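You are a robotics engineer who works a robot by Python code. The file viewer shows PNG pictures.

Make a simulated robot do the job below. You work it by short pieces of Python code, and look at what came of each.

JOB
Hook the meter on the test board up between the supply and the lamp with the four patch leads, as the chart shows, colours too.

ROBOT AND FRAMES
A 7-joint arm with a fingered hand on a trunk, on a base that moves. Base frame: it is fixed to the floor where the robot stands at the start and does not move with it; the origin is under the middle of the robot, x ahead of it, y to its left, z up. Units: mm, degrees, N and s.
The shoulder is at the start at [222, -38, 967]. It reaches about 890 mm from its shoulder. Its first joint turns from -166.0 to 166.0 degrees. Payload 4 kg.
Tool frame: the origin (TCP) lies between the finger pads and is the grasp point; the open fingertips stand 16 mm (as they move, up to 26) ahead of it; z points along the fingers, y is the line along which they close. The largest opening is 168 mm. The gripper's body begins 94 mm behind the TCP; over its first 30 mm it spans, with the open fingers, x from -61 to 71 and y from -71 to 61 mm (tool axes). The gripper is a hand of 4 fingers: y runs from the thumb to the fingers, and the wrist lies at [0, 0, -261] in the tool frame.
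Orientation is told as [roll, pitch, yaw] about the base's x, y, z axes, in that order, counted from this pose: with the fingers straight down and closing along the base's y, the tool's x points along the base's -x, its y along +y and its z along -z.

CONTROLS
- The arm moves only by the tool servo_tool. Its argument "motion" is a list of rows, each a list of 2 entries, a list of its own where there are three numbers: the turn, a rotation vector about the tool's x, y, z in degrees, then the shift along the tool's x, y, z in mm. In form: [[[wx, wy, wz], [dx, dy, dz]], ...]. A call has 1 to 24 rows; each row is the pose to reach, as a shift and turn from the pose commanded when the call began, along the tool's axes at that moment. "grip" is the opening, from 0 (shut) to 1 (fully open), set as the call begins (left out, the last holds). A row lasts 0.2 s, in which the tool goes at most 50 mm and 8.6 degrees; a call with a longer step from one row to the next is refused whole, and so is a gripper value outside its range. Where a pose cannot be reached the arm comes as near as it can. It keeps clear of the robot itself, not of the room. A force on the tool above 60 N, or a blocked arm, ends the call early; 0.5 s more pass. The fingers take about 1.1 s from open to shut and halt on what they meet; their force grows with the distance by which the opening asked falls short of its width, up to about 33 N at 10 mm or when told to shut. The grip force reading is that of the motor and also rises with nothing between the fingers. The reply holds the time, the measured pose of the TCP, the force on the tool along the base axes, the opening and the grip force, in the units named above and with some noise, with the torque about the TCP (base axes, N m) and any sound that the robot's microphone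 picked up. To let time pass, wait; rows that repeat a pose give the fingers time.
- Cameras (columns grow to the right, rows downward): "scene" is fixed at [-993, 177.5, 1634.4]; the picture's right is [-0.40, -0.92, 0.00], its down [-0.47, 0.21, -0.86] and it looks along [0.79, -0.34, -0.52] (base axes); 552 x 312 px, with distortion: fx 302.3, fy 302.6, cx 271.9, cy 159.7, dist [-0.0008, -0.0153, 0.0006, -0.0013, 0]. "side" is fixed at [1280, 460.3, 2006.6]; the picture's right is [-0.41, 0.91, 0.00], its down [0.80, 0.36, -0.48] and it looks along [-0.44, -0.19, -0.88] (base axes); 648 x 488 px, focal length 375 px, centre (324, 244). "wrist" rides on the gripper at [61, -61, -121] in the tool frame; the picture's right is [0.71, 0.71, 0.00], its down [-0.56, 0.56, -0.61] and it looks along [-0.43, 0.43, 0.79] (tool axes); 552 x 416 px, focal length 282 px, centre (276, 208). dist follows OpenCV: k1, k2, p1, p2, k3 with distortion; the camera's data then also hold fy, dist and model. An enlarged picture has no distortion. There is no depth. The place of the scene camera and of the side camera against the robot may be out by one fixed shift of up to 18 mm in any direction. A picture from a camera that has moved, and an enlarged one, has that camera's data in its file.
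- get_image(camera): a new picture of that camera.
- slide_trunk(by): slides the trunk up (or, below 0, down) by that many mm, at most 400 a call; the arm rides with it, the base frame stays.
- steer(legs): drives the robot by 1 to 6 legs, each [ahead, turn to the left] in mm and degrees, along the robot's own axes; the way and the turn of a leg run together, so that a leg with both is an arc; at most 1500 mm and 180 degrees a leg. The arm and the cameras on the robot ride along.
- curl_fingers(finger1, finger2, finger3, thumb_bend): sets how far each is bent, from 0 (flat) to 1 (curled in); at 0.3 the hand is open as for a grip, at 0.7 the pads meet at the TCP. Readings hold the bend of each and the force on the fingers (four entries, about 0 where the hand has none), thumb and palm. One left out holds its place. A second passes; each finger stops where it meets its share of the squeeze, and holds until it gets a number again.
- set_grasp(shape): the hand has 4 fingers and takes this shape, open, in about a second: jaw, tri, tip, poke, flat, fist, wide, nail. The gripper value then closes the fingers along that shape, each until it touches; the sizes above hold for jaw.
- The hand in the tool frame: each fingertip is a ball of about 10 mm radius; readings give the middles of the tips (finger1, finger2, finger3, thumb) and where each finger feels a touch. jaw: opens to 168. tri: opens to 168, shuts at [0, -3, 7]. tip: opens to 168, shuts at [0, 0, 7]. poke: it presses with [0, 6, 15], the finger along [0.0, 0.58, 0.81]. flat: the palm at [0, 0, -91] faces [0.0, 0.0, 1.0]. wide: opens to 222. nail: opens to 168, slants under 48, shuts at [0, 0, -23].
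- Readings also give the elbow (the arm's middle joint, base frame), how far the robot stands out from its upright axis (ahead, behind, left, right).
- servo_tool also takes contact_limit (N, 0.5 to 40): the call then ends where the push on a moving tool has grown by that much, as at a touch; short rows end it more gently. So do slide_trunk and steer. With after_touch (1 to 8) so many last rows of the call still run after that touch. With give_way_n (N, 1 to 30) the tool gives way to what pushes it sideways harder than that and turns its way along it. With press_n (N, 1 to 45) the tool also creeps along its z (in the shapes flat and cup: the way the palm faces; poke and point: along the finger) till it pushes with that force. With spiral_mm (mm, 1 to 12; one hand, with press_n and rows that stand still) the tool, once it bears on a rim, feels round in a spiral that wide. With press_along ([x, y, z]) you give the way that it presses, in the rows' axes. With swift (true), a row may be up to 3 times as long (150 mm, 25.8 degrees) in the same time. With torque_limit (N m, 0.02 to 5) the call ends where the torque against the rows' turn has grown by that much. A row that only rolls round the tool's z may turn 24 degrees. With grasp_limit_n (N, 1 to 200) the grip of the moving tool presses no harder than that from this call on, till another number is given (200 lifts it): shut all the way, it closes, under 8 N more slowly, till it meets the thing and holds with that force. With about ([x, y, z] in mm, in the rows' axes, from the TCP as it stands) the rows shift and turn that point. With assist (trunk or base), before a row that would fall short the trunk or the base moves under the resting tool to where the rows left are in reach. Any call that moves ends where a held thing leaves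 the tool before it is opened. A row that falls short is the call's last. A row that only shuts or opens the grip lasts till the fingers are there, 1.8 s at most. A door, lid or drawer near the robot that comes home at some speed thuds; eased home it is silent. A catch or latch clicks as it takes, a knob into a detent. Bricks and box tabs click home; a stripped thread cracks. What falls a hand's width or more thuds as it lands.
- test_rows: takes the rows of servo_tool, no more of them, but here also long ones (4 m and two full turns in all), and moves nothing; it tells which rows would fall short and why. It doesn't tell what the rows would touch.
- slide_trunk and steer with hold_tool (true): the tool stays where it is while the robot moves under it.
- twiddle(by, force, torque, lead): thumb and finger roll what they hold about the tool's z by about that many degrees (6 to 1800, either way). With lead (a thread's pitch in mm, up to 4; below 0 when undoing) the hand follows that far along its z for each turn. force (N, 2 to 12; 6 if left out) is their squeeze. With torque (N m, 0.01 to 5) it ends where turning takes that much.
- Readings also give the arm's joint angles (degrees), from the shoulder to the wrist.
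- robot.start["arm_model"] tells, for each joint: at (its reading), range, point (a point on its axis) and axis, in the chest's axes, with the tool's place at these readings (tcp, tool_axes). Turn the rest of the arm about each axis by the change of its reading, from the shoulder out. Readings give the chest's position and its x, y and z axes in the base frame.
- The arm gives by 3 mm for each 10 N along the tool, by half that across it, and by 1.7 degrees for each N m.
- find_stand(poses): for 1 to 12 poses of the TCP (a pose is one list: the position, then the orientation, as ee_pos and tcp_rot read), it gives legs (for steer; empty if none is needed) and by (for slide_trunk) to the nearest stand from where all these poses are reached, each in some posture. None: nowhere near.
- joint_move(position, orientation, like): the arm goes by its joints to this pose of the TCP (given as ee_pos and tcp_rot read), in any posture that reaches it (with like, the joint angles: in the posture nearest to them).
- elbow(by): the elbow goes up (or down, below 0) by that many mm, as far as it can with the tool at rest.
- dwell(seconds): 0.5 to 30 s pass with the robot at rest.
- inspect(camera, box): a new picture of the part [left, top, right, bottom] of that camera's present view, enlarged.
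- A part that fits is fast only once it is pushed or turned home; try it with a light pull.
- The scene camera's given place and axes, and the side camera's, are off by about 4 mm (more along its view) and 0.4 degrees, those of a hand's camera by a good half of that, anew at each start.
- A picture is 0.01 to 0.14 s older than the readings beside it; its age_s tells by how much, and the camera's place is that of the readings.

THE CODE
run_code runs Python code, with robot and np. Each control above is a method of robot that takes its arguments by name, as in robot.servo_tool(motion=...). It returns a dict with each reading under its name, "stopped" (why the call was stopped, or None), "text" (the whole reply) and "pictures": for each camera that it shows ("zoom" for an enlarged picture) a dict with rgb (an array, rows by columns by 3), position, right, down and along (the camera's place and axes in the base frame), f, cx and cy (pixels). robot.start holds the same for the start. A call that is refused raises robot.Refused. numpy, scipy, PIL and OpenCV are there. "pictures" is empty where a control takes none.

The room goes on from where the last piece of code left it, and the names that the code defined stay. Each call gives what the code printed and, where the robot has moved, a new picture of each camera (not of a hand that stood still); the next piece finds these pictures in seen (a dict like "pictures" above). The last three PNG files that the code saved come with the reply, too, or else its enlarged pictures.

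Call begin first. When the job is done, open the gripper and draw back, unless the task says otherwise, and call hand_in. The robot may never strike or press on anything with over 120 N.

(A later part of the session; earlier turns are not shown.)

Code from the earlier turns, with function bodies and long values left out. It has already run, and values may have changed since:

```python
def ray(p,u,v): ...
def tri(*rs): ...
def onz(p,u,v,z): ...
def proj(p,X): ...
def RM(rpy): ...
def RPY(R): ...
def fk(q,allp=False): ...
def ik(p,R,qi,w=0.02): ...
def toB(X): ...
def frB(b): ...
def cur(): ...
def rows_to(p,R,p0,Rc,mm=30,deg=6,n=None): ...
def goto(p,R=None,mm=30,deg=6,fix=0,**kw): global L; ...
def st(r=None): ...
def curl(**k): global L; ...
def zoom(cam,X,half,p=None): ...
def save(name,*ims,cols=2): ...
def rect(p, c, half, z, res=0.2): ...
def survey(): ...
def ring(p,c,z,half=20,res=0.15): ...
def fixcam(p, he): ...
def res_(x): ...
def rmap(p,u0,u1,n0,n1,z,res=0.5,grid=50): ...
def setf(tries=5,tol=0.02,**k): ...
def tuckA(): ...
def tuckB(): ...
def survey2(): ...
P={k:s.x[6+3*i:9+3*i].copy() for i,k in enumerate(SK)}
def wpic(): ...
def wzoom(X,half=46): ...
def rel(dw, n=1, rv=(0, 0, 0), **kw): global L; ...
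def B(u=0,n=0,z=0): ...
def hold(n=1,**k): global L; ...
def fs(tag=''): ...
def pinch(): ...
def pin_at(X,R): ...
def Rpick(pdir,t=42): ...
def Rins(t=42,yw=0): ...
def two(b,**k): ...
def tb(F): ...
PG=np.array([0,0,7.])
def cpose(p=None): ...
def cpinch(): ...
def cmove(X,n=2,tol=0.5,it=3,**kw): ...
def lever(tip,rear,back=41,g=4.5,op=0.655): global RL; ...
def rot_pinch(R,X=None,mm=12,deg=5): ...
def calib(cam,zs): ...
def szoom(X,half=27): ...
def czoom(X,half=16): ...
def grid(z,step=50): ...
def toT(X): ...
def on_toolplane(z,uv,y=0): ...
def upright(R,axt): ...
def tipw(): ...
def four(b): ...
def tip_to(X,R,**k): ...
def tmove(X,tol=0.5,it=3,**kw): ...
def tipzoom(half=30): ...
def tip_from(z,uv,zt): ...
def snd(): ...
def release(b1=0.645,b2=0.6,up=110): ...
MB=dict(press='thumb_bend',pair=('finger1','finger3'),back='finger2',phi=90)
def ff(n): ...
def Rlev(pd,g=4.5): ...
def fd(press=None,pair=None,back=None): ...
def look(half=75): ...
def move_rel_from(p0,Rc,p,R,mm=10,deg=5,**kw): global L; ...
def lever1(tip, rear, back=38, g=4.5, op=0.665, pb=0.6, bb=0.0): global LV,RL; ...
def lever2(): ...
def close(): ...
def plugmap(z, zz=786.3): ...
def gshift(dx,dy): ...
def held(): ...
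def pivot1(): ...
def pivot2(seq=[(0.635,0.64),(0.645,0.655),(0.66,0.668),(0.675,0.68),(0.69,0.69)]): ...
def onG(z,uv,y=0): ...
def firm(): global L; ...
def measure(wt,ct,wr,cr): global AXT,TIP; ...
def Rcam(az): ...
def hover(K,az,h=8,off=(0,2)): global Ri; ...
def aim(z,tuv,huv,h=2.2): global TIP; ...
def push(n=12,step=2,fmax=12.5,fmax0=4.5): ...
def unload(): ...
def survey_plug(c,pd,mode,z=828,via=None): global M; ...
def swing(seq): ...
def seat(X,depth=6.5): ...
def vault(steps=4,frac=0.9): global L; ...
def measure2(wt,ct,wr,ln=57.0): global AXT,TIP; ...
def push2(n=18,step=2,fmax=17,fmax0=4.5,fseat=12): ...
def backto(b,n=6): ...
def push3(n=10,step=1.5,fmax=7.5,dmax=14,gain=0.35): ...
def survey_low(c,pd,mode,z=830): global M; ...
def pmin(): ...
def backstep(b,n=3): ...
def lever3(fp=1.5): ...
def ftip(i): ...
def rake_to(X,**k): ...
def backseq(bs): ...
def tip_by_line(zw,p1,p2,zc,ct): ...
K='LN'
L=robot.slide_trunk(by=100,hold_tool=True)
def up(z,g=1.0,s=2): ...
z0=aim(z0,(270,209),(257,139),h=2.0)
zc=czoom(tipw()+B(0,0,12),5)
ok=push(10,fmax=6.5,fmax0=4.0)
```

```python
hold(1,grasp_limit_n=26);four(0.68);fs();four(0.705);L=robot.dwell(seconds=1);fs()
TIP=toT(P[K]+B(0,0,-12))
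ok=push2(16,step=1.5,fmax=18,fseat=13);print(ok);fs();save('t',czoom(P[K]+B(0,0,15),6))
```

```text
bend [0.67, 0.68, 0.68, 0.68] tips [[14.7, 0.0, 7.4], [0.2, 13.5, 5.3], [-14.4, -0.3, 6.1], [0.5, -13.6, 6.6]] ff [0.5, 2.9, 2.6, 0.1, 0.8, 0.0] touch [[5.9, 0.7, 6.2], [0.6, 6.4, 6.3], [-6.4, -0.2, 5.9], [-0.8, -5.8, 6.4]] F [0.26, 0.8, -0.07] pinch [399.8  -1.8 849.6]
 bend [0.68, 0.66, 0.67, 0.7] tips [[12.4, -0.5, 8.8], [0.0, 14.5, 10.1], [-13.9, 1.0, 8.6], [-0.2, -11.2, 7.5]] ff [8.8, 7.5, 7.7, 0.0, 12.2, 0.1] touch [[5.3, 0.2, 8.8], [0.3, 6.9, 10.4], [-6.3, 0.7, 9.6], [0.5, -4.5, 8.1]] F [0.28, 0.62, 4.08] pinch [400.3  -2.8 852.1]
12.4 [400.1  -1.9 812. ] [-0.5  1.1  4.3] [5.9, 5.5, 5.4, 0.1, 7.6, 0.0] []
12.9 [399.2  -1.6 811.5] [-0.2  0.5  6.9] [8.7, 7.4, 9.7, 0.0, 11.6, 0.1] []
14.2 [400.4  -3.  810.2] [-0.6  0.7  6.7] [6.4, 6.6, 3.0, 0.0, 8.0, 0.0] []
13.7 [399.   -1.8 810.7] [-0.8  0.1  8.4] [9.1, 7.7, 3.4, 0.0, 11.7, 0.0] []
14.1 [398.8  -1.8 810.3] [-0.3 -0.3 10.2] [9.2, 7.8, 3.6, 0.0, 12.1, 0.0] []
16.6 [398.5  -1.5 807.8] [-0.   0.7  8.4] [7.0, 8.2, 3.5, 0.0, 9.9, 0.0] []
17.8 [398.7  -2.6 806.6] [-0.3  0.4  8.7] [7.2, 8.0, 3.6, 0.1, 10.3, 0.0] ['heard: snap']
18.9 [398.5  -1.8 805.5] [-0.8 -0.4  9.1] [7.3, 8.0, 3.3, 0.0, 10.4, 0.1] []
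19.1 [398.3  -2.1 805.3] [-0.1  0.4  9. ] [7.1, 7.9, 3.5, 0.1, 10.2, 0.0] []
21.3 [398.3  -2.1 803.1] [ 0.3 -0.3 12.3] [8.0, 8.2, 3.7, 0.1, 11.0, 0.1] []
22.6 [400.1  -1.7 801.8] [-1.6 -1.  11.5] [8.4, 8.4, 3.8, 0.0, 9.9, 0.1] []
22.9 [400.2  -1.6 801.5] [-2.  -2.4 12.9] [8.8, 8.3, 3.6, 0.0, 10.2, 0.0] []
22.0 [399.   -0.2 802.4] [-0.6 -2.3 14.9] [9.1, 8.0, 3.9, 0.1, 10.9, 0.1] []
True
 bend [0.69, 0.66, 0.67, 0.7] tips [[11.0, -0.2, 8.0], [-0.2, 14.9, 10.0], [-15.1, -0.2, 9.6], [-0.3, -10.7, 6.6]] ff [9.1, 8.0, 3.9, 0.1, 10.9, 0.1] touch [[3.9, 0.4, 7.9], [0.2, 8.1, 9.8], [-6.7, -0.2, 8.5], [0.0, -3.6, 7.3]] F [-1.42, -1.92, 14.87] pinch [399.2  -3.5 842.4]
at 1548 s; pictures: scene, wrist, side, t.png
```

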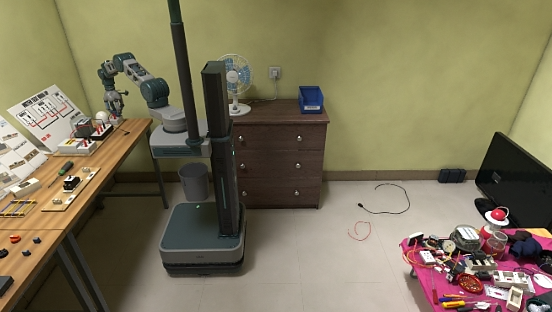

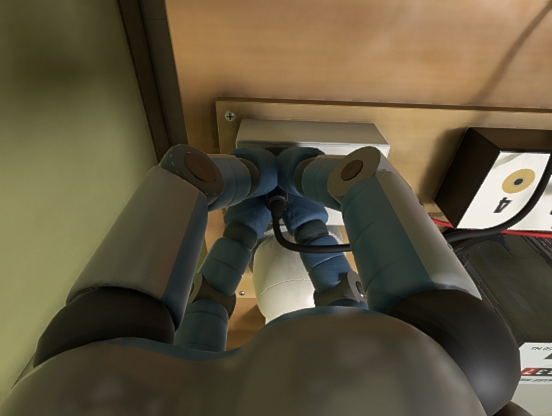

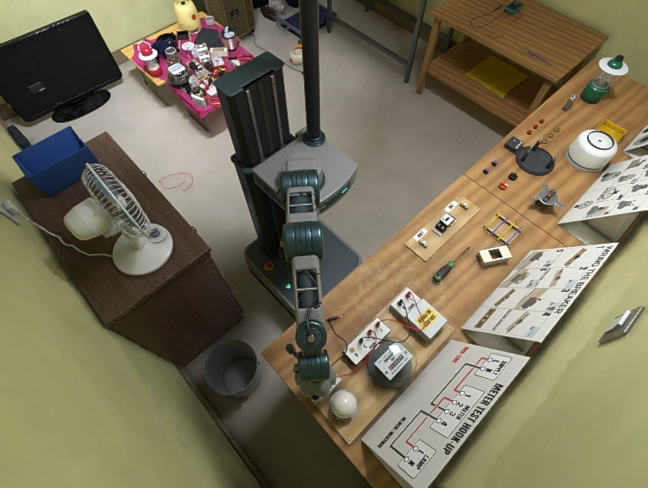

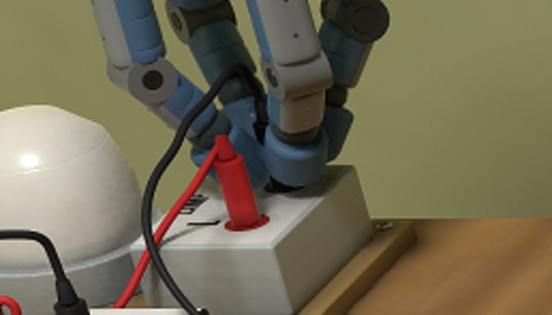

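```python
unload();release(b1=0.645,b2=0.61,up=105);za=czoom(P[K]+B(-15,0,15),7)
R=Rcam(250);goto(pin_at(frB([330,-120,970]),R),R,deg=6)
R=Rcam(215);goto(pin_at(frB([250,-130,980]),R),R,deg=6)
setf(finger1=0.2,finger2=0.1,finger3=0.1,thumb_bend=0.2,tol=0.06);st()
r=robot.get_image(camera='wrist');zz=r['pictures']['wrist']
save('t',rmap(zz,140,440,-210,40,786.3,0.45,20),za,czoom(frB([300,-60,830]),22),cols=2)
```

```text
[399.3  -2.4 803.1] [-1.3 -1.2  3.5] []
[399.4  -2.4 803.2] [-0.8 -0.5  1.2] []
[399.3  -2.3 803.3] [ 0.2 -1.9  2.9] []
[399.1  -2.1 803.4] [-0.2 -2.3  0.8] []
[398.9  -1.  803.1] [ 0.5 -2.4 -1.3] []
open bend [0.64, 0.64, 0.64, 0.64] tips [[23.2, 0.0, 6.1], [-0.5, 21.9, 7.3], [-21.9, 0.0, 7.3], [0.1, -22.6, 7.4]] ff [0.0, 0.0, 0.0, 0.0, 0.0, 0.0] touch None F [-0.01, 0.08, 0.22] pinch [399.   -1.5 844.3]
 bend [0.64, 0.64, 0.64, 0.64] tips [[23.2, 0.0, 6.1], [-0.5, 21.9, 7.3], [-21.9, 0.0, 7.3], [0.1, -22.6, 7.4]] ff [0.0, 0.1, 0.0, 0.1, 0.1, 0.1] touch None F [0.4, 0.8, 0.0] pinch [400.   -1.4 866.5]
 bend [0.61, 0.61, 0.61, 0.61] tips [[27.9, -0.5, 6.3], [0.2, 28.4, 5.6], [-27.6, 0.0, 7.1], [-0.1, -27.6, 6.6]] ff [0.0, 0.0, 0.1, 0.0, 0.0, 0.0] touch None F [-0.3, 0.1, 0.0] pinch [399.5  -2.6 949.5]
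B [ 250.5 -129.7  984.8] rot [-0.2, 0.0, -32.8] F [-0.21, -0.03, -0.09] q [31.0, 5.7, 4.1, 117.6, 0.1, 58.4, -26.4]
at 1569 s; pictures: scene, wrist, side, t.png
```

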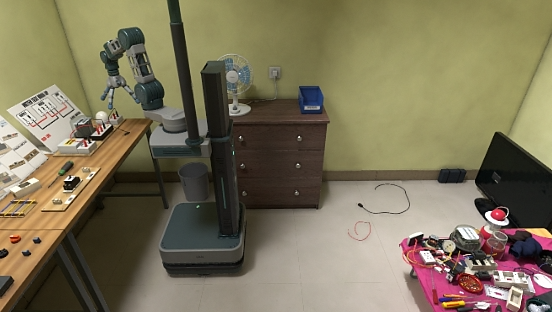

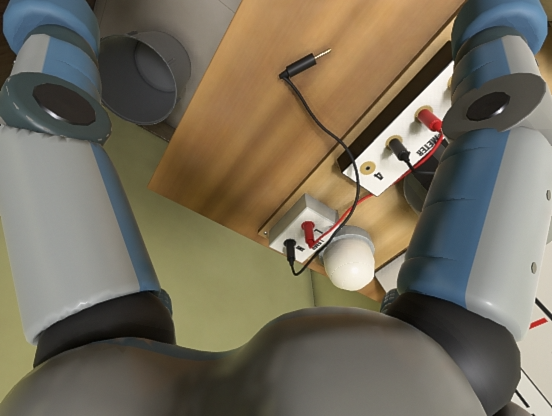

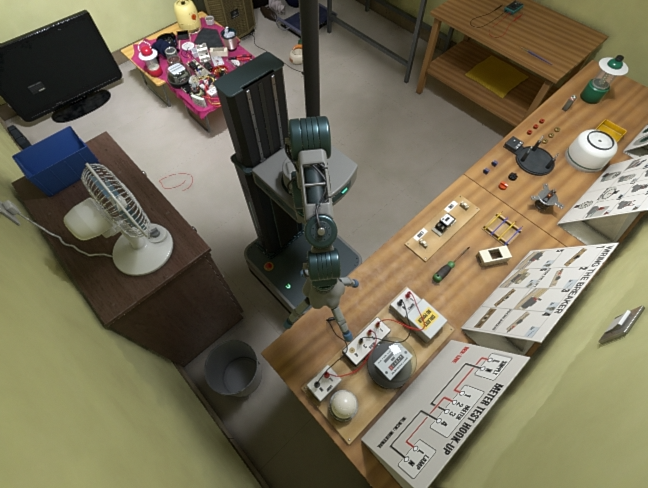

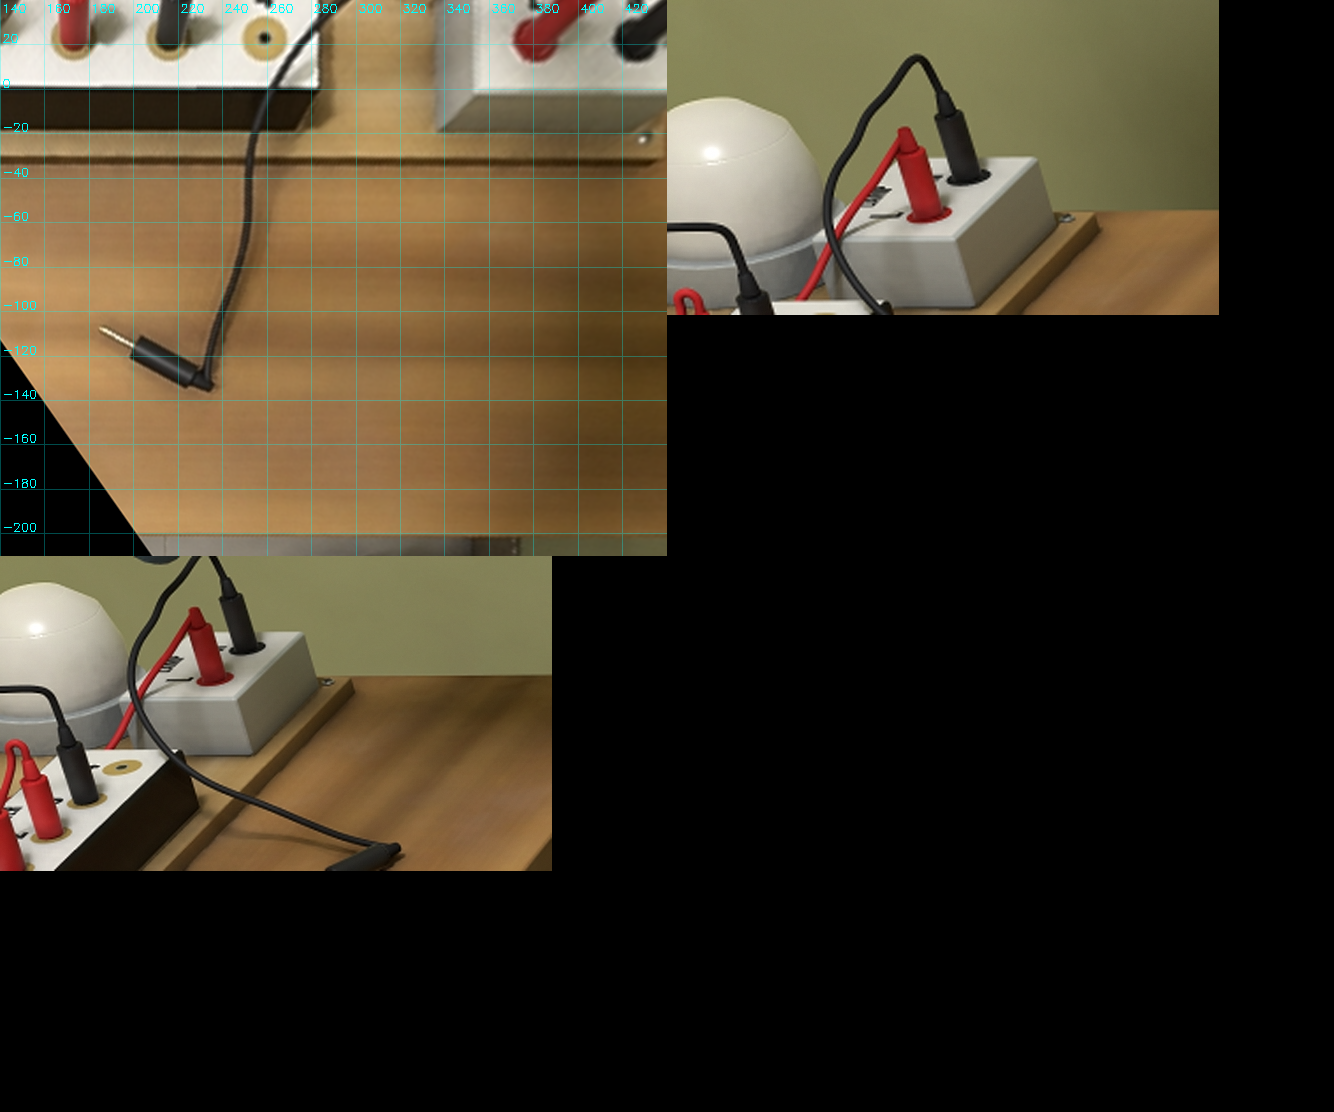

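```python
M=MB;hold(1,grasp_limit_n=200)
setf(**fd(0.5,0.5,0.3),tol=0.07)
R=Rlev(152,0);goto(pin_at(frB([215,-135,975]),R),R,deg=8);st()
z1=survey_low((213,-123),152,MB)
```

```text
B [ 212.9 -135.5  983.2] rot [-0.2, 0.2, -141.1] F [0.3, 0.6, -0.7] q [12.3, 29.7, 2.0, 120.6, -0.5, 57.2, 77.1]
B [ 215.  -122.1  838.1] rot [-4.9, -0.3, -141.1] F [-0.4, 0.1, 0.6] q [14.1, 30.5, 25.9, 124.3, -5.5, 31.2, 76.8]
at 1582 s; pictures: scene, wrist, side, t.png
```

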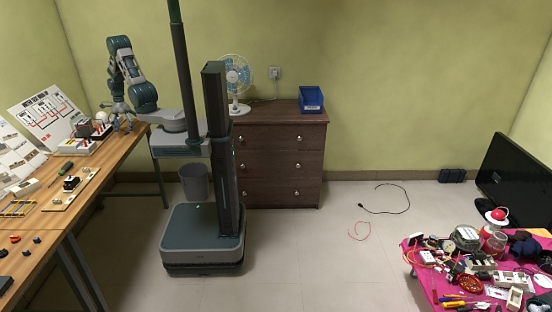

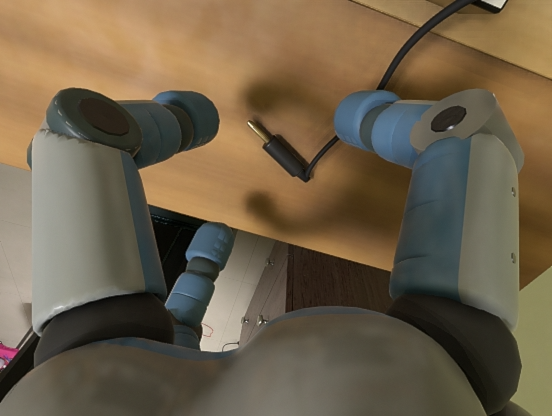

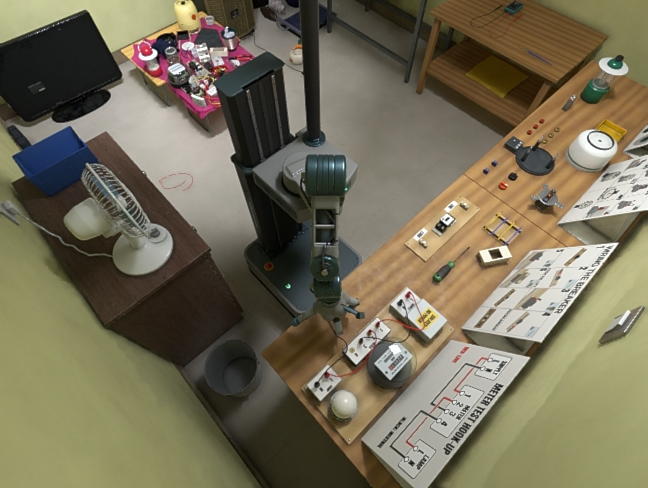

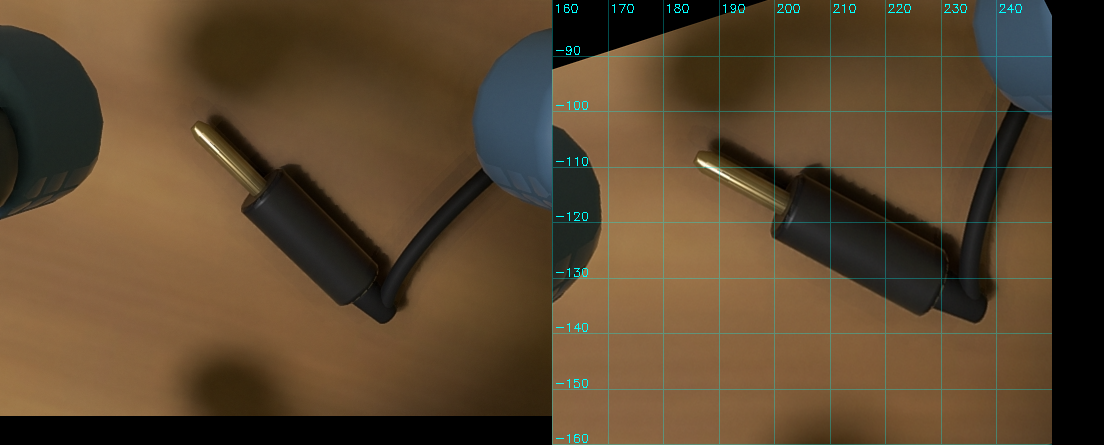

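```python
st()
save('t',z1)
```

```text
B [ 215.  -122.1  838.1] rot [-4.9, -0.3, -141.1] F [-0.4, 0.1, 0.6] q [14.1, 30.5, 25.9, 124.3, -5.5, 31.2, 76.8]
at 1582 s; pictures: t.png
```

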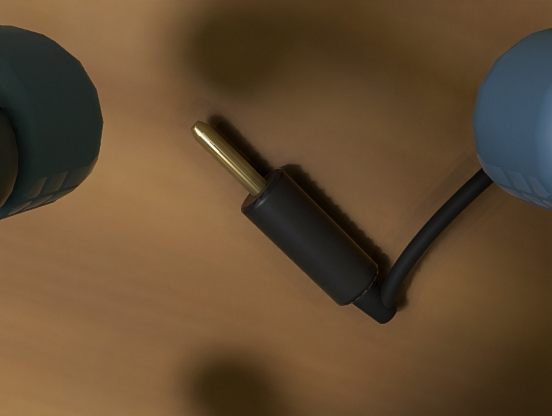

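```python
print(MB,PG); fs()
sd=robot.get_image(camera='side')['pictures']['side']; wr=robot.get_image(camera='wrist')['pictures']['wrist']
save('t',wr,rmap(wr,100,400,-230,0,783,res=0.55))
```

```text
{'press': 'thumb_bend', 'pair': ('finger1', 'finger3'), 'back': 'finger2', 'phi': 90} [0. 0. 7.]
 bend [0.5, 0.01, 0.5, 0.5] tips [[52.4, 0.9, 7.2], [-0.9, 125.9, -14.9], [-52.0, 0.4, 7.4], [0.4, -52.0, 5.9]] ff [0.0, 0.1, 0.1, 0.0, 0.0, 0.1] touch None F [-0.4, 0.1, 0.6] pinch [ 214.5 -121.8  831.1]
at 1582 s; pictures: t.png
```

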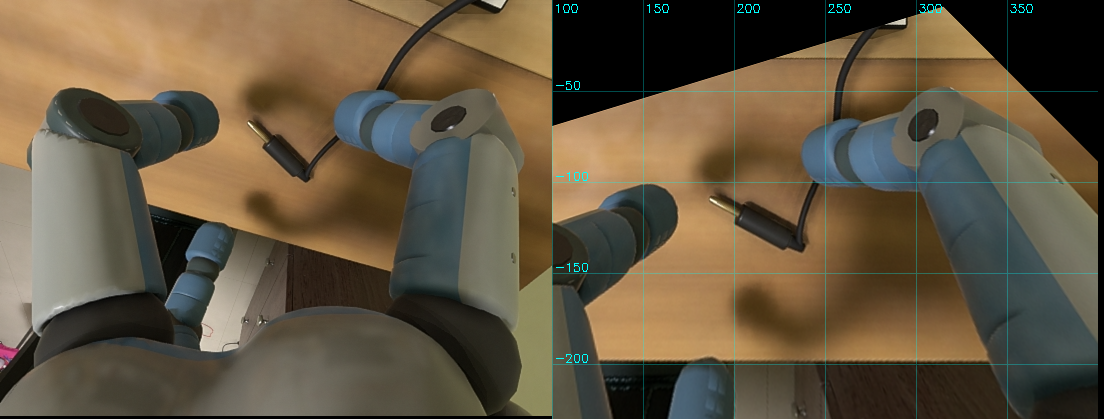

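```python
z0=lever1((185.7,-108.3),(228.7,-131.3),back=32,g=5.5,pb=0.5); save('t',z0,plugmap(z0))
```

```text
hover bend [0.66, 0.01, 0.66, 0.5] tips [[17.9, -0.5, 7.4], [-0.9, 125.9, -14.9], [-18.9, 0.5, 6.6], [0.4, -52.0, 5.9]] ff [0.0, 0.1, 0.0, 0.1, 0.0, 0.0] touch None F [0.5, 0.0, 0.0] pinch [ 214.5 -122.4  803.2]
[ 214.2 -123.3  802.5] [ 213.9 -123.4]
at 1585 s; pictures: scene, wrist, side, t.png
```

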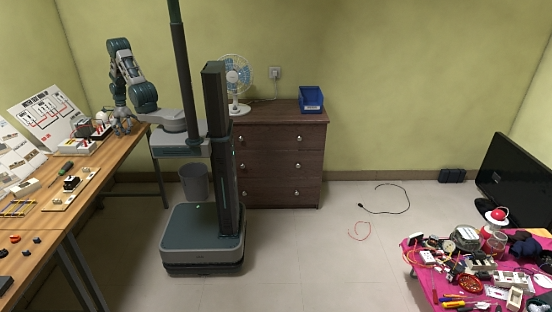

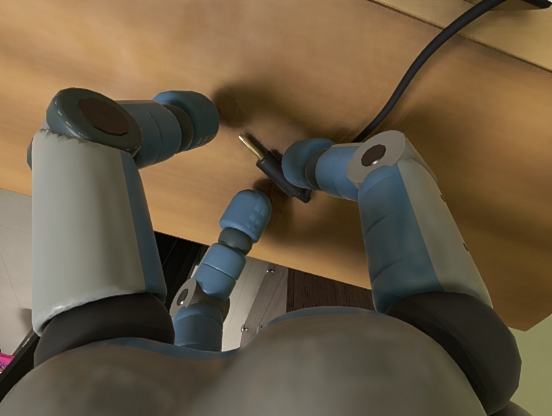

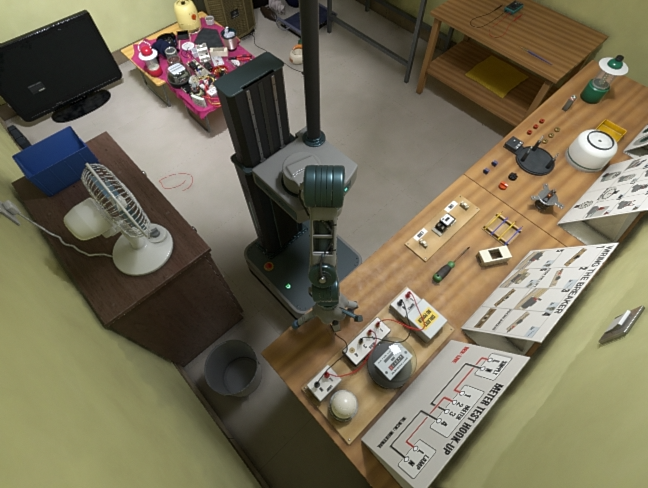

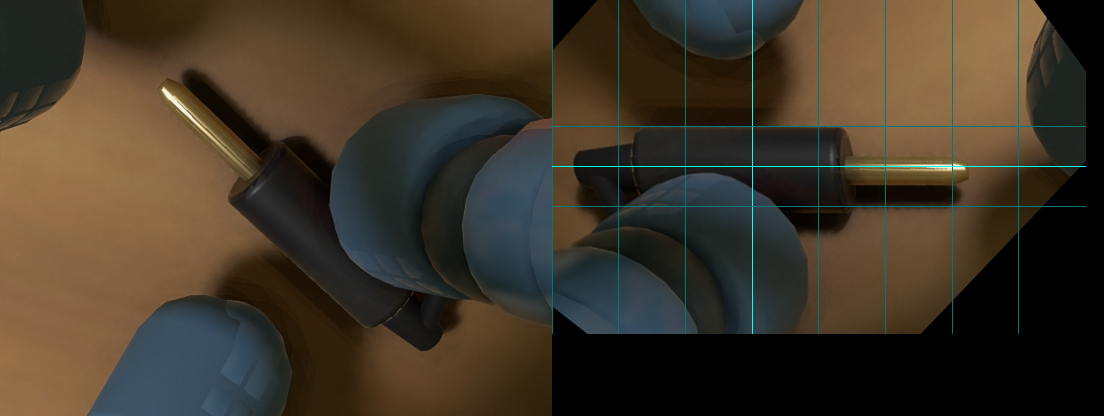

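```python
za=lever3()
hold(1,grasp_limit_n=8)
for b in [0.678,0.69]:
    curl(**fd(pair=b));fs(b)
zb=look(70)
save('t',za,zb,plugmap(za),plugmap(zb))
```

```text
low bend [0.66, 0.01, 0.66, 0.5] tips [[17.9, -0.5, 7.4], [-0.9, 125.9, -14.9], [-18.9, 0.5, 6.6], [0.4, -52.0, 5.9]] ff [0.0, 0.0, 0.0, 0.0, 0.0, 0.0] touch None F [0.1, 1.0, -0.3] pinch [ 214.9 -121.9  795.2]
[0.0, 0.0, 0.0, 0.0, 0.1, 0.0] [0.4, -52.0, 5.9] [ 214.8 -122.4  794.3]
[0.1, 0.0, 0.1, 0.1, 0.0, 0.1] [0.4, -52.0, 5.9] [ 214.9 -122.3  794.4]
[0.0, 0.0, 0.1, 0.0, 0.1, 0.0] [0.4, -52.0, 5.9] [ 214.9 -122.3  793.8]
[0.0, 0.0, 0.0, 0.0, 0.0, 0.0] [0.4, -52.0, 5.9] [ 214.9 -122.5  792.9]
[0.0, 0.2, 0.2, 0.0, 0.1, 0.1] [0.4, -52.0, 5.9] [ 213.6 -123.1  792.7]
[0.1, 0.1, 0.4, 0.1, 0.0, 0.0] [0.4, -52.0, 5.9] [ 213.7 -123.   792.7]
[1.8, 0.1, 0.1, 0.0, 0.0, 0.0] [0.4, -52.0, 5.9] [ 213.3 -123.1  792.5]
down bend [0.66, 0.01, 0.66, 0.5] tips [[17.9, -0.5, 7.4], [-0.9, 125.9, -14.9], [-18.9, 0.5, 6.6], [0.4, -52.0, 5.9]] ff [1.8, 0.1, 0.1, 0.0, 0.0, 0.0] touch [[17.9, 6.1, 17.5], None, None, None] F [0.5, 0.9, 1.9] pinch [ 213.3 -123.1  792.5]
[ 213.1 -124.   790.8]
0.678 bend [0.67, 0.01, 0.68, 0.5] tips [[15.3, -0.1, 7.3], [-0.9, 125.9, -14.9], [-15.7, -0.8, 6.8], [0.4, -52.0, 5.9]] ff [2.1, 0.0, 1.5, 0.0, 0.0, 0.0] touch [[14.9, 5.1, 17.1], None, [-14.9, 5.6, 18.3], None] F [0.39, -0.03, 4.0] pinch [ 213.2 -122.7  792.5]
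0.69 bend [0.68, 0.01, 0.68, 0.5] tips [[13.8, -0.3, 7.3], [-0.9, 125.9, -14.9], [-13.8, 0.3, 6.7], [0.4, -52.0, 5.9]] ff [3.0, 0.0, 2.9, 0.0, 0.0, 0.0] touch [[11.9, 4.4, 16.8], None, [-12.1, 4.1, 15.6], None] F [0.2, -0.08, 4.58] pinch [ 213.2 -122.7  793.1]
at 1592 s; pictures: scene, wrist, side, t.png
```

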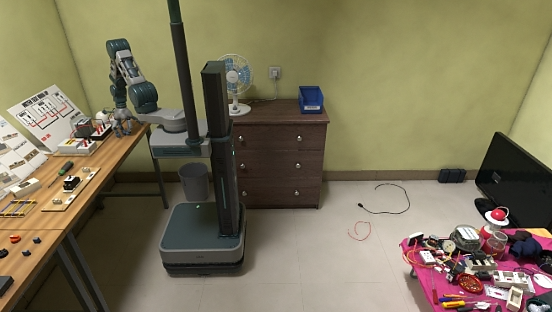

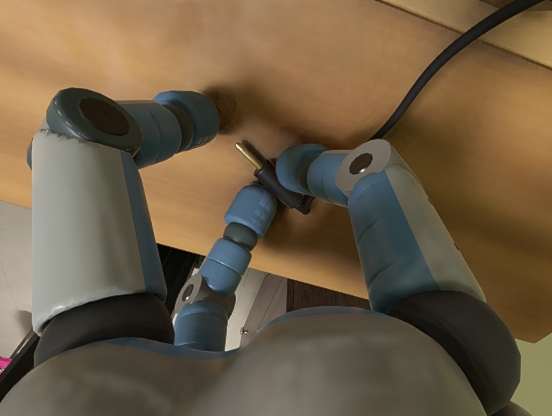

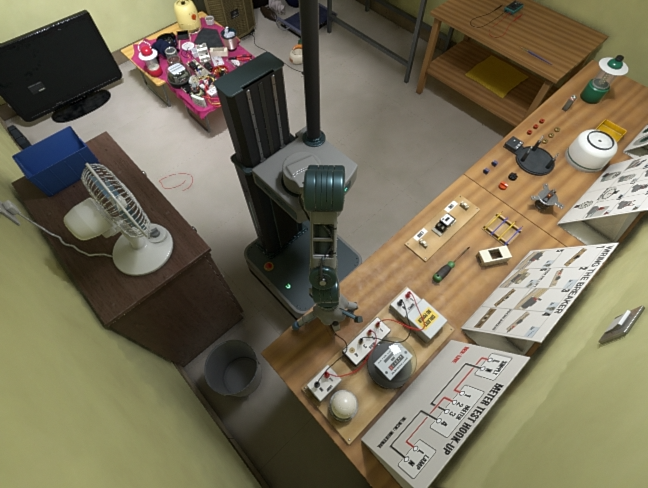

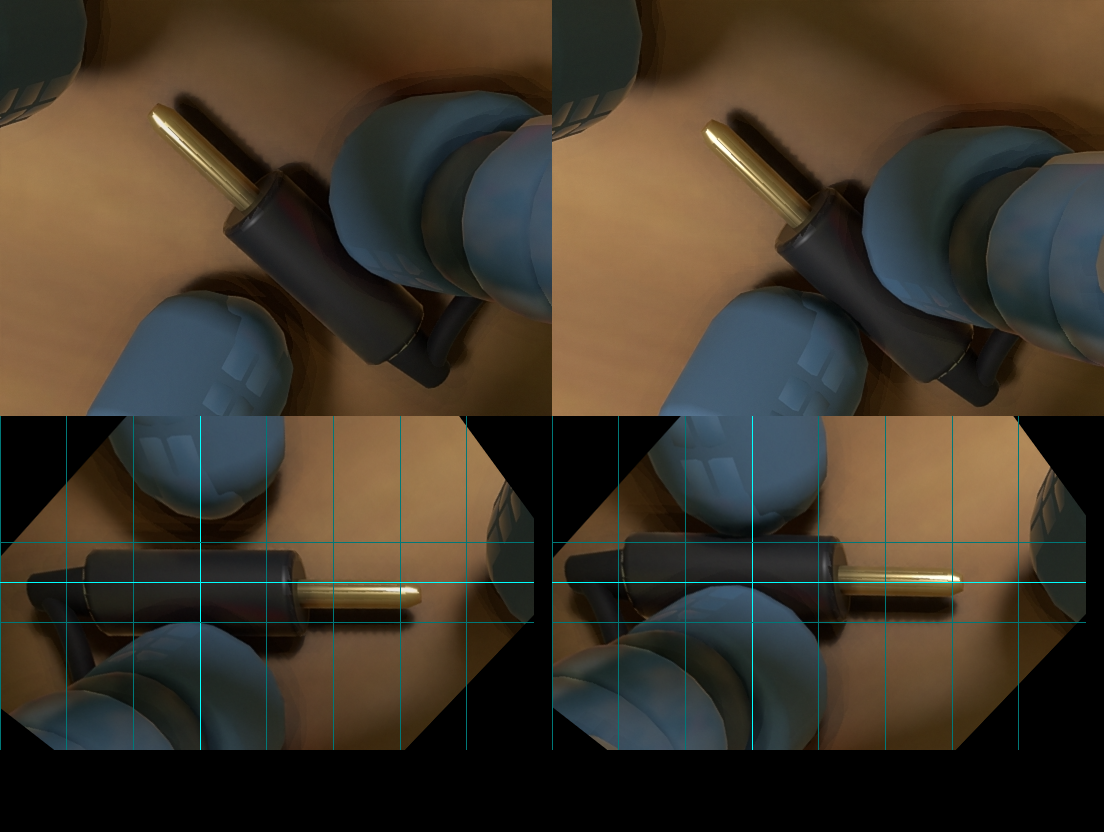

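```python
rel(B(0,0,2.2),2);fs();hold(2);fs()
X=cpinch()
ims=[]
for pd in (164,176,188):
    rot_pinch(Rlev(pd,5.5),X,deg=3);fs(pd);st()
    ims.append(look(70))
save('t',*ims,plugmap(ims[-1]))
```

```text
bend [0.68, 0.01, 0.68, 0.5] tips [[12.9, -1.0, 7.4], [-0.9, 125.9, -14.9], [-12.9, -0.5, 6.8], [0.4, -52.0, 5.9]] ff [2.0, 0.0, 2.1, 0.0, 0.1, 0.0] touch [[6.4, -0.6, 10.9], None, [-6.0, -0.4, 11.2], None] F [0.4, 0.9, 1.3] pinch [ 214.3 -123.6  792.7]
 bend [0.68, 0.01, 0.68, 0.5] tips [[12.9, -1.0, 7.4], [-0.9, 125.9, -14.9], [-12.9, -0.5, 6.8], [0.4, -52.0, 5.9]] ff [2.0, 0.1, 2.0, 0.0, 0.0, 0.0] touch [[6.1, 0.7, 11.7], None, [-5.3, -0.6, 10.7], None] F [0.05, -0.2, 0.22] pinch [ 214.4 -123.6  792.8]
164 bend [0.69, 0.01, 0.68, 0.5] tips [[12.4, 0.0, 6.7], [-0.9, 125.9, -14.9], [-12.9, -0.5, 6.8], [0.4, -52.0, 5.9]] ff [3.0, 0.1, 1.9, 0.1, 0.0, 0.1] touch [[4.7, -0.2, 11.9], None, [-6.0, 1.0, 10.8], None] F [0.0, 1.7, 3.6] pinch [ 212.2 -124.4  792. ]
B [ 212.8 -124.6  799. ] rot [-5.7, 0.2, -129.1] F [0.0, 1.7, 3.6] q [15.9, 28.1, 33.1, 123.5, -5.6, 25.8, 64.9]
176 bend [0.69, 0.01, 0.68, 0.5] tips [[12.4, 0.0, 6.7], [-0.9, 125.9, -14.9], [-12.9, -0.5, 6.8], [0.4, -52.0, 5.9]] ff [2.7, 0.0, 2.4, 0.0, 0.1, 0.0] touch [[6.0, -0.6, 11.8], None, [-5.7, 0.5, 12.1], None] F [0.4, 0.0, 2.6] pinch [ 214.  -125.   792.2]
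B [ 214.7 -125.   799.2] rot [-5.1, -0.1, -116.9] F [0.4, 0.0, 2.6] q [17.1, 25.4, 33.3, 122.8, -4.5, 27.0, 53.9]
short by 2.7 0.3 clock: 1598.1
ee_pos: [911.3, 338.5, 800.3]
tcp_rot: [-5.4, -0.1, -105.3]
wrist_force: [-0.1, 0.8, 2.7]
ft_torque: [-0.02, 0.0, 0.01]
finger_gap: 37.7
gripper_force: 2.4
shape: fingers
bend: [0.69, 0.01, 0.68, 0.5]
finger forces: [2.7, 0.0, 2.8, 0.1, 0.0, 0.1]
fingertips: [[11.1, -0.3, 7.9], [-0.9, 
188 bend [0.69, 0.01, 0.68, 0.5] tips [[11.1, -0.3, 7.9], [-0.9, 125.9, -14.9], [-12.9, 0.5, 7.6], [0.4, -52.0, 5.9]] ff [2.7, 0.0, 2.8, 0.1, 0.0, 0.1] touch [[5.2, -0.5, 12.0], None, [-7.4, 1.0, 12.1], None] F [-0.1, 0.8, 2.7] pinch [ 211.2 -122.6  793.3]
B [ 211.9 -122.5  800.3] rot [-5.4, -0.1, -105.3] F [-0.1, 0.8, 2.7] q [18.4, 22.6, 33.8, 121.9, -4.1, 28.5, 43.5]
at 1598 s; pictures: scene, wrist, side, t.png
```

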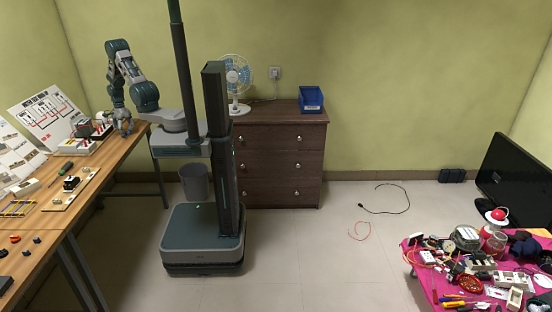

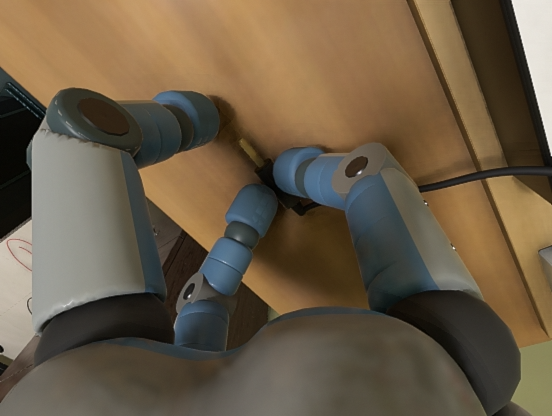

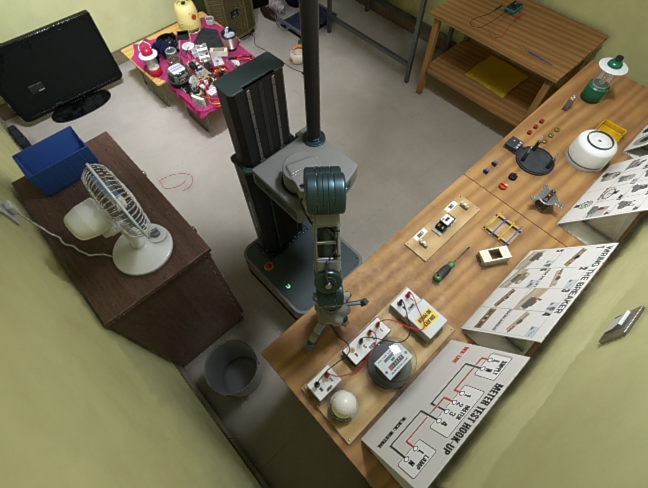

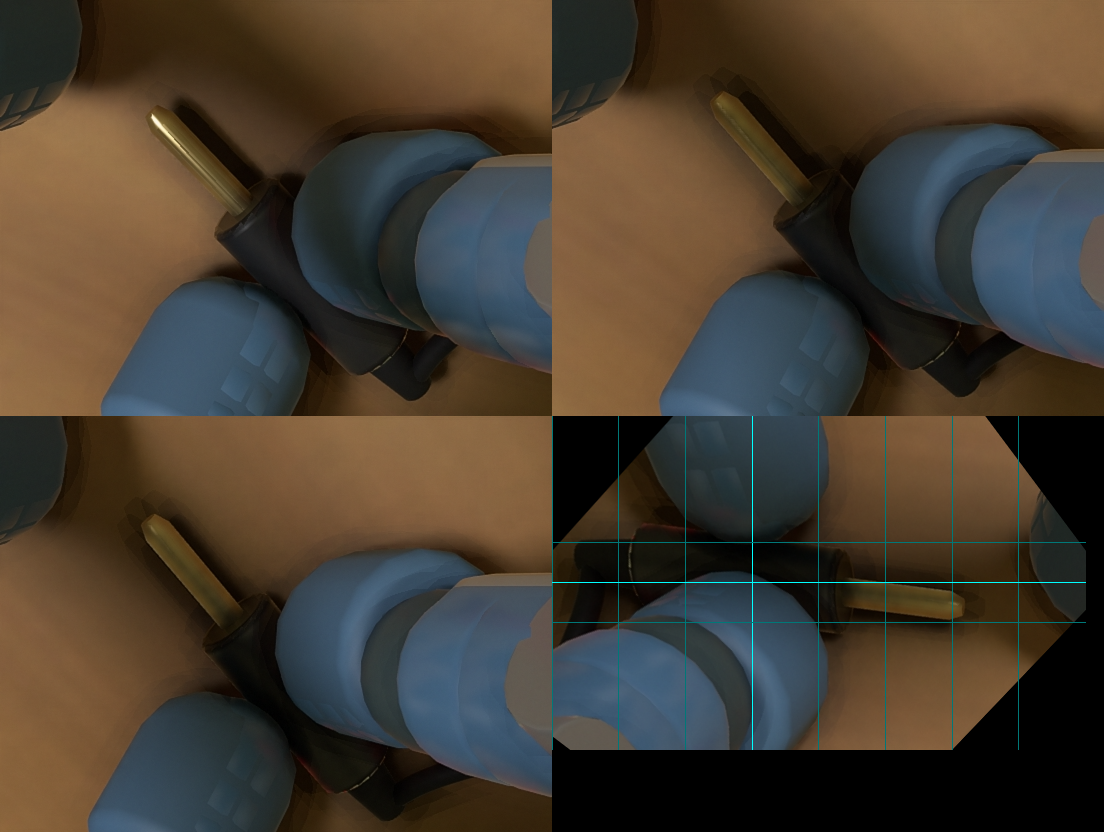

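```python
rot_pinch(Rlev(200,5.5),X+B(0,0,0.7),deg=3);fs();st()
za=look(70)
curl(**fd(pair=0.665));curl(**fd(pair=0.655));fs()
rel(B(0,0,20),5,contact_limit=5)
z1=survey_low((220,-122),190,MB)
```

```text
bend [0.69, 0.01, 0.68, 0.5] tips [[11.9, -0.5, 6.8], [-0.9, 125.9, -14.9], [-12.9, 0.5, 7.6], [0.4, -52.0, 5.9]] ff [3.3, 0.0, 3.2, 0.0, 0.1, 0.0] touch [[6.2, -0.6, 12.4], None, [-6.6, 2.0, 11.2], None] F [-1.0, 0.2, 2.7] pinch [ 212.8 -126.3  793.2]
B [ 213.5 -126.1  800.2] rot [-5.8, 0.2, -92.5] F [-1.0, 0.2, 2.7] q [20.1, 19.9, 33.9, 121.7, -3.5, 29.2, 31.6]
 bend [0.65, 0.01, 0.65, 0.5] tips [[19.2, 0.1, 7.5], [-0.9, 125.9, -14.9], [-20.3, -0.9, 7.2], [0.4, -52.0, 5.9]] ff [0.0, 0.0, 0.0, 0.0, 0.1, 0.1] touch None F [0.11, 0.04, 0.09] pinch [ 212.5 -126.4  792.3]
short by 2.9 0.3 clock: 1605.5
ee_pos: [920.2, 334.9, 839.7]
tcp_rot: [-5.1, 0.1, -103.2]
wrist_force: [0.2, 0.2, 1.6]
ft_torque: [0.0, -0.01, -0.01]
finger_gap: 57.9
gripper_force: 0.1
shape: fingers
bend: [0.5, 0.01, 0.5, 0.5]
finger forces: [0.0, 0.1, 0.0, 0.0, 0.0, 0.0]
fingertips: [[50.6, -0.4, 7.3], [-0.9, 125
B [ 221.5 -122.4  839.7] rot [-5.1, 0.1, -103.2] F [0.2, 0.2, 1.6] q [19.1, 22.4, 27.2, 121.6, -4.0, 35.1, 41.2]
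at 1605 s; pictures: scene, wrist, side, t.png
```

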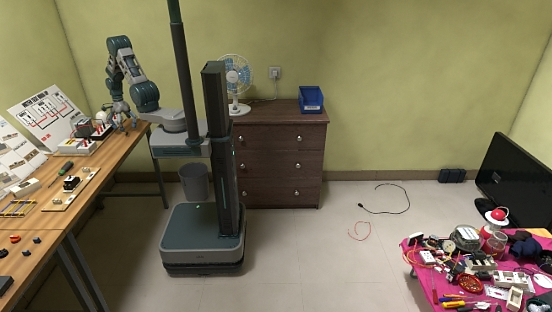

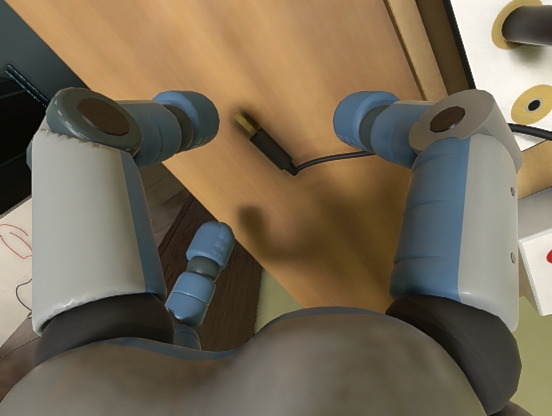

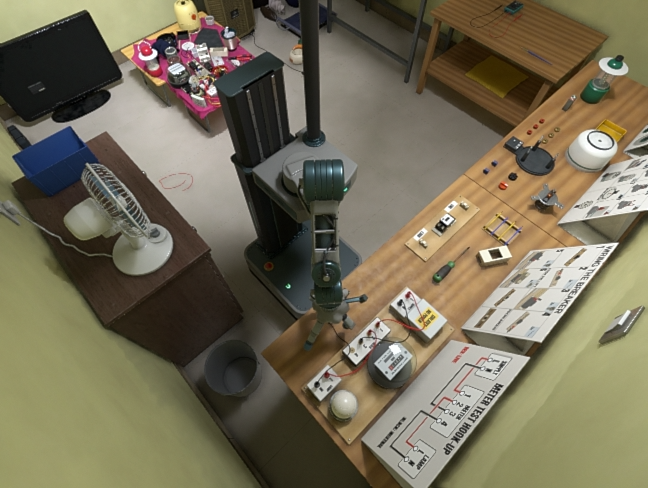

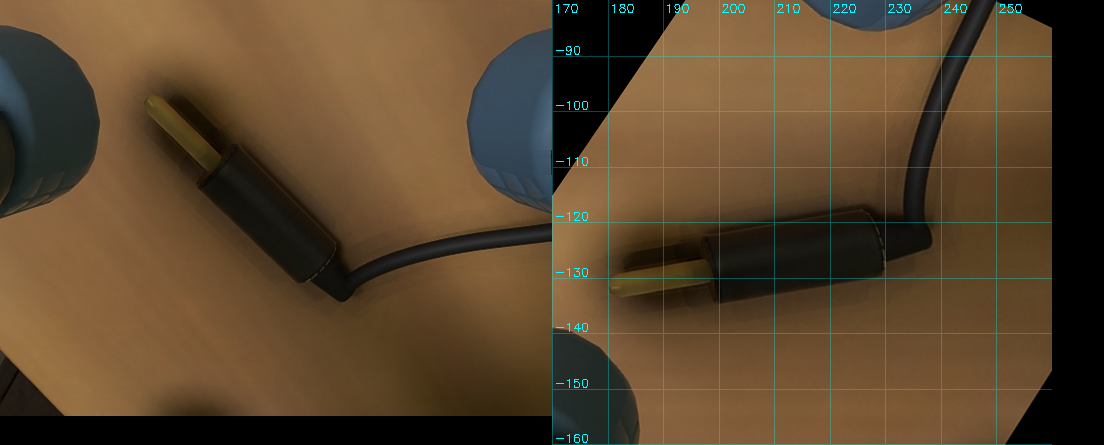

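```python
z0=lever1((180.5,-131.3),(228.3,-123.8),back=40.3,g=5.5,pb=0.595); save('t',z0,plugmap(z0))
```

```text
hover bend [0.66, 0.01, 0.66, 0.6] tips [[18.1, 0.0, 6.8], [-0.9, 125.9, -14.9], [-18.7, -0.6, 7.4], [0.3, -33.2, 6.7]] ff [0.0, 0.1, 0.0, 0.0, 0.0, 0.0] touch None F [0.7, 0.7, 0.2] pinch [ 221.3 -123.   803.2]
[ 221.8 -125.   803.1] [ 220.3 -125.1]
at 1609 s; pictures: scene, wrist, side, t.png
```

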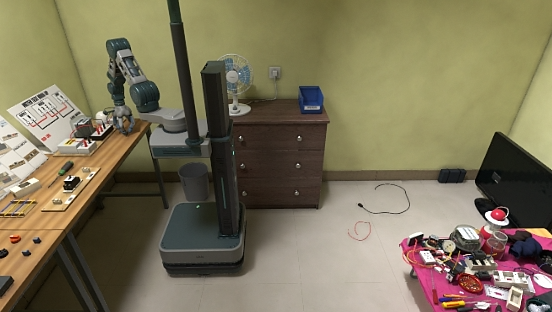

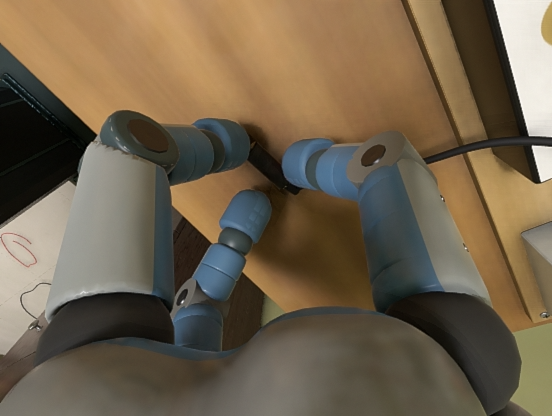

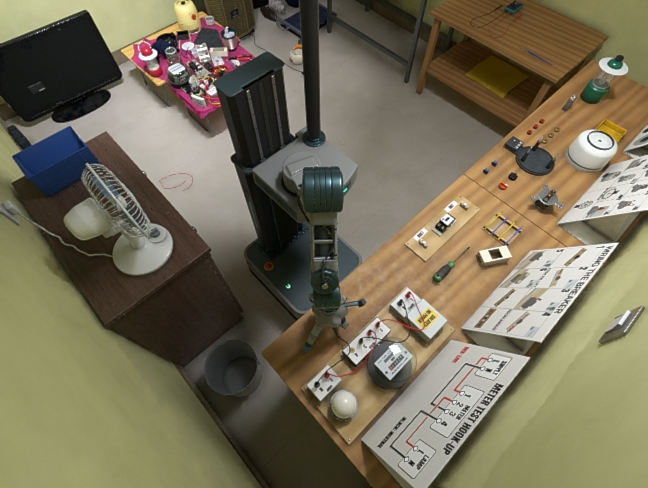

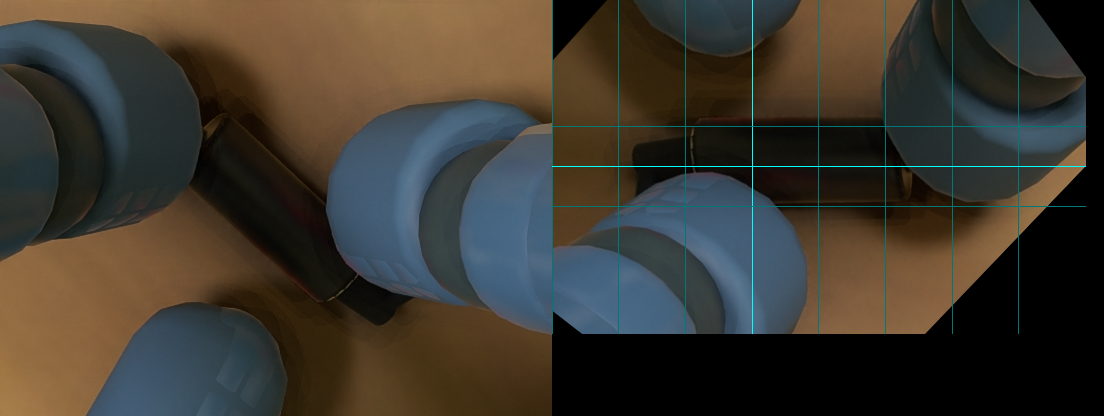

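```python
gshift(0,0.6)
za=lever3(); zb=close()
zc_=look(70)
save('t',plugmap(za),plugmap(zb),plugmap(zc_),zc_)
```

```text
low bend [0.66, 0.01, 0.66, 0.6] tips [[18.1, 0.0, 6.8], [-0.9, 125.9, -14.9], [-18.7, -0.6, 7.4], [0.3, -33.2, 6.7]] ff [0.0, 0.0, 0.0, 0.0, 0.3, 0.1] touch None F [0.7, -0.2, 0.3] pinch [ 221.7 -124.6  795.3]
[0.1, 0.1, 0.0, 0.0, 0.2, 0.0] [0.3, -33.2, 6.7] [ 221.8 -124.6  795.4]
[0.0, 0.0, 0.1, 0.0, 0.2, 0.1] [0.3, -33.2, 6.7] [ 221.3 -123.7  795.5]
[0.0, 0.0, 0.0, 0.1, 0.2, 0.0] [0.3, -33.2, 6.7] [ 221.4 -123.6  795.5]
[0.0, 0.0, 0.1, 0.1, 0.5, 0.0] [0.3, -33.2, 6.7] [ 222.3 -123.9  791.6]
[0.0, 0.1, 0.0, 0.1, 0.3, 0.2] [0.3, -33.2, 6.7] [ 222.5 -123.8  791.5]
[0.0, 0.1, 0.0, 0.1, 1.0, 0.0] [-0.9, -32.7, 5.8] [ 221.1 -124.3  792.8]
[0.4, 0.0, 0.1, 0.0, 0.4, 0.0] [-0.1, -32.8, 5.4] [ 221.3 -124.3  792.6]
[1.1, 0.0, 1.1, 0.0, 0.7, 0.0] [0.5, -33.0, 6.4] [ 221.2 -124.1  792.5]
down bend [0.66, 0.01, 0.66, 0.59] tips [[18.1, 0.0, 6.8], [-0.9, 125.9, -14.9], [-18.7, -0.6, 7.4], [0.5, -33.0, 6.4]] ff [1.1, 0.0, 1.1, 0.0, 0.7, 0.0] touch [[18.3, 7.2, 17.7], None, [-18.6, 6.2, 17.7], [0.4, -34.0, 16.9]] F [0.3, -0.8, 2.7] pinch [ 221.2 -124.1  792.5]
[ 220.6 -124.8  791. ]
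0.678 bend [0.67, 0.01, 0.67, 0.59] tips [[15.7, 0.3, 7.3], [-0.9, 125.9, -14.9], [-15.3, 0.9, 6.7], [-0.7, -33.4, 7.3]] ff [0.3, 0.0, 0.6, 0.0, 1.5, 0.0] touch [[15.7, 6.4, 18.8], None, [-14.6, 4.6, 16.9], [0.0, -34.4, 18.6]] F [0.04, 0.21, 2.95] pinch [ 220.6 -124.5  790.9]
0.695 bend [0.67, 0.01, 0.67, 0.59] tips [[14.2, 0.2, 7.6], [-0.9, 125.9, -14.9], [-15.0, -0.2, 7.5], [-0.4, -32.2, 7.5]] ff [4.5, 0.1, 5.8, 0.1, 0.0, 0.0] touch [[11.9, 2.4, 14.8], None, [-12.6, 4.4, 15.7], None] F [-0.43, -0.13, 3.9] pinch [ 220.9 -124.5  793.1]
STOP stopped in row 3: the held thing left the tool; the commanded pose is now the measured one
up3 bend [0.67, 0.01, 0.67, 0.59] tips [[14.2, 0.2, 7.6], [-0.9, 125.9, -14.9], [-15.0, -0.2, 7.5], [-0.4, -32.2, 7.5]] ff [1.9, 0.0, 2.7, 0.1, 0.0, 0.0] touch [[5.8, -0.5, 8.1], None, [-8.5, 1.2, 12.3], None] F [0.4, -0.2, 0.6] pinch [ 220.9 -124.5  793.2]
at 1620 s; pictures: scene, wrist, side, t.png
```

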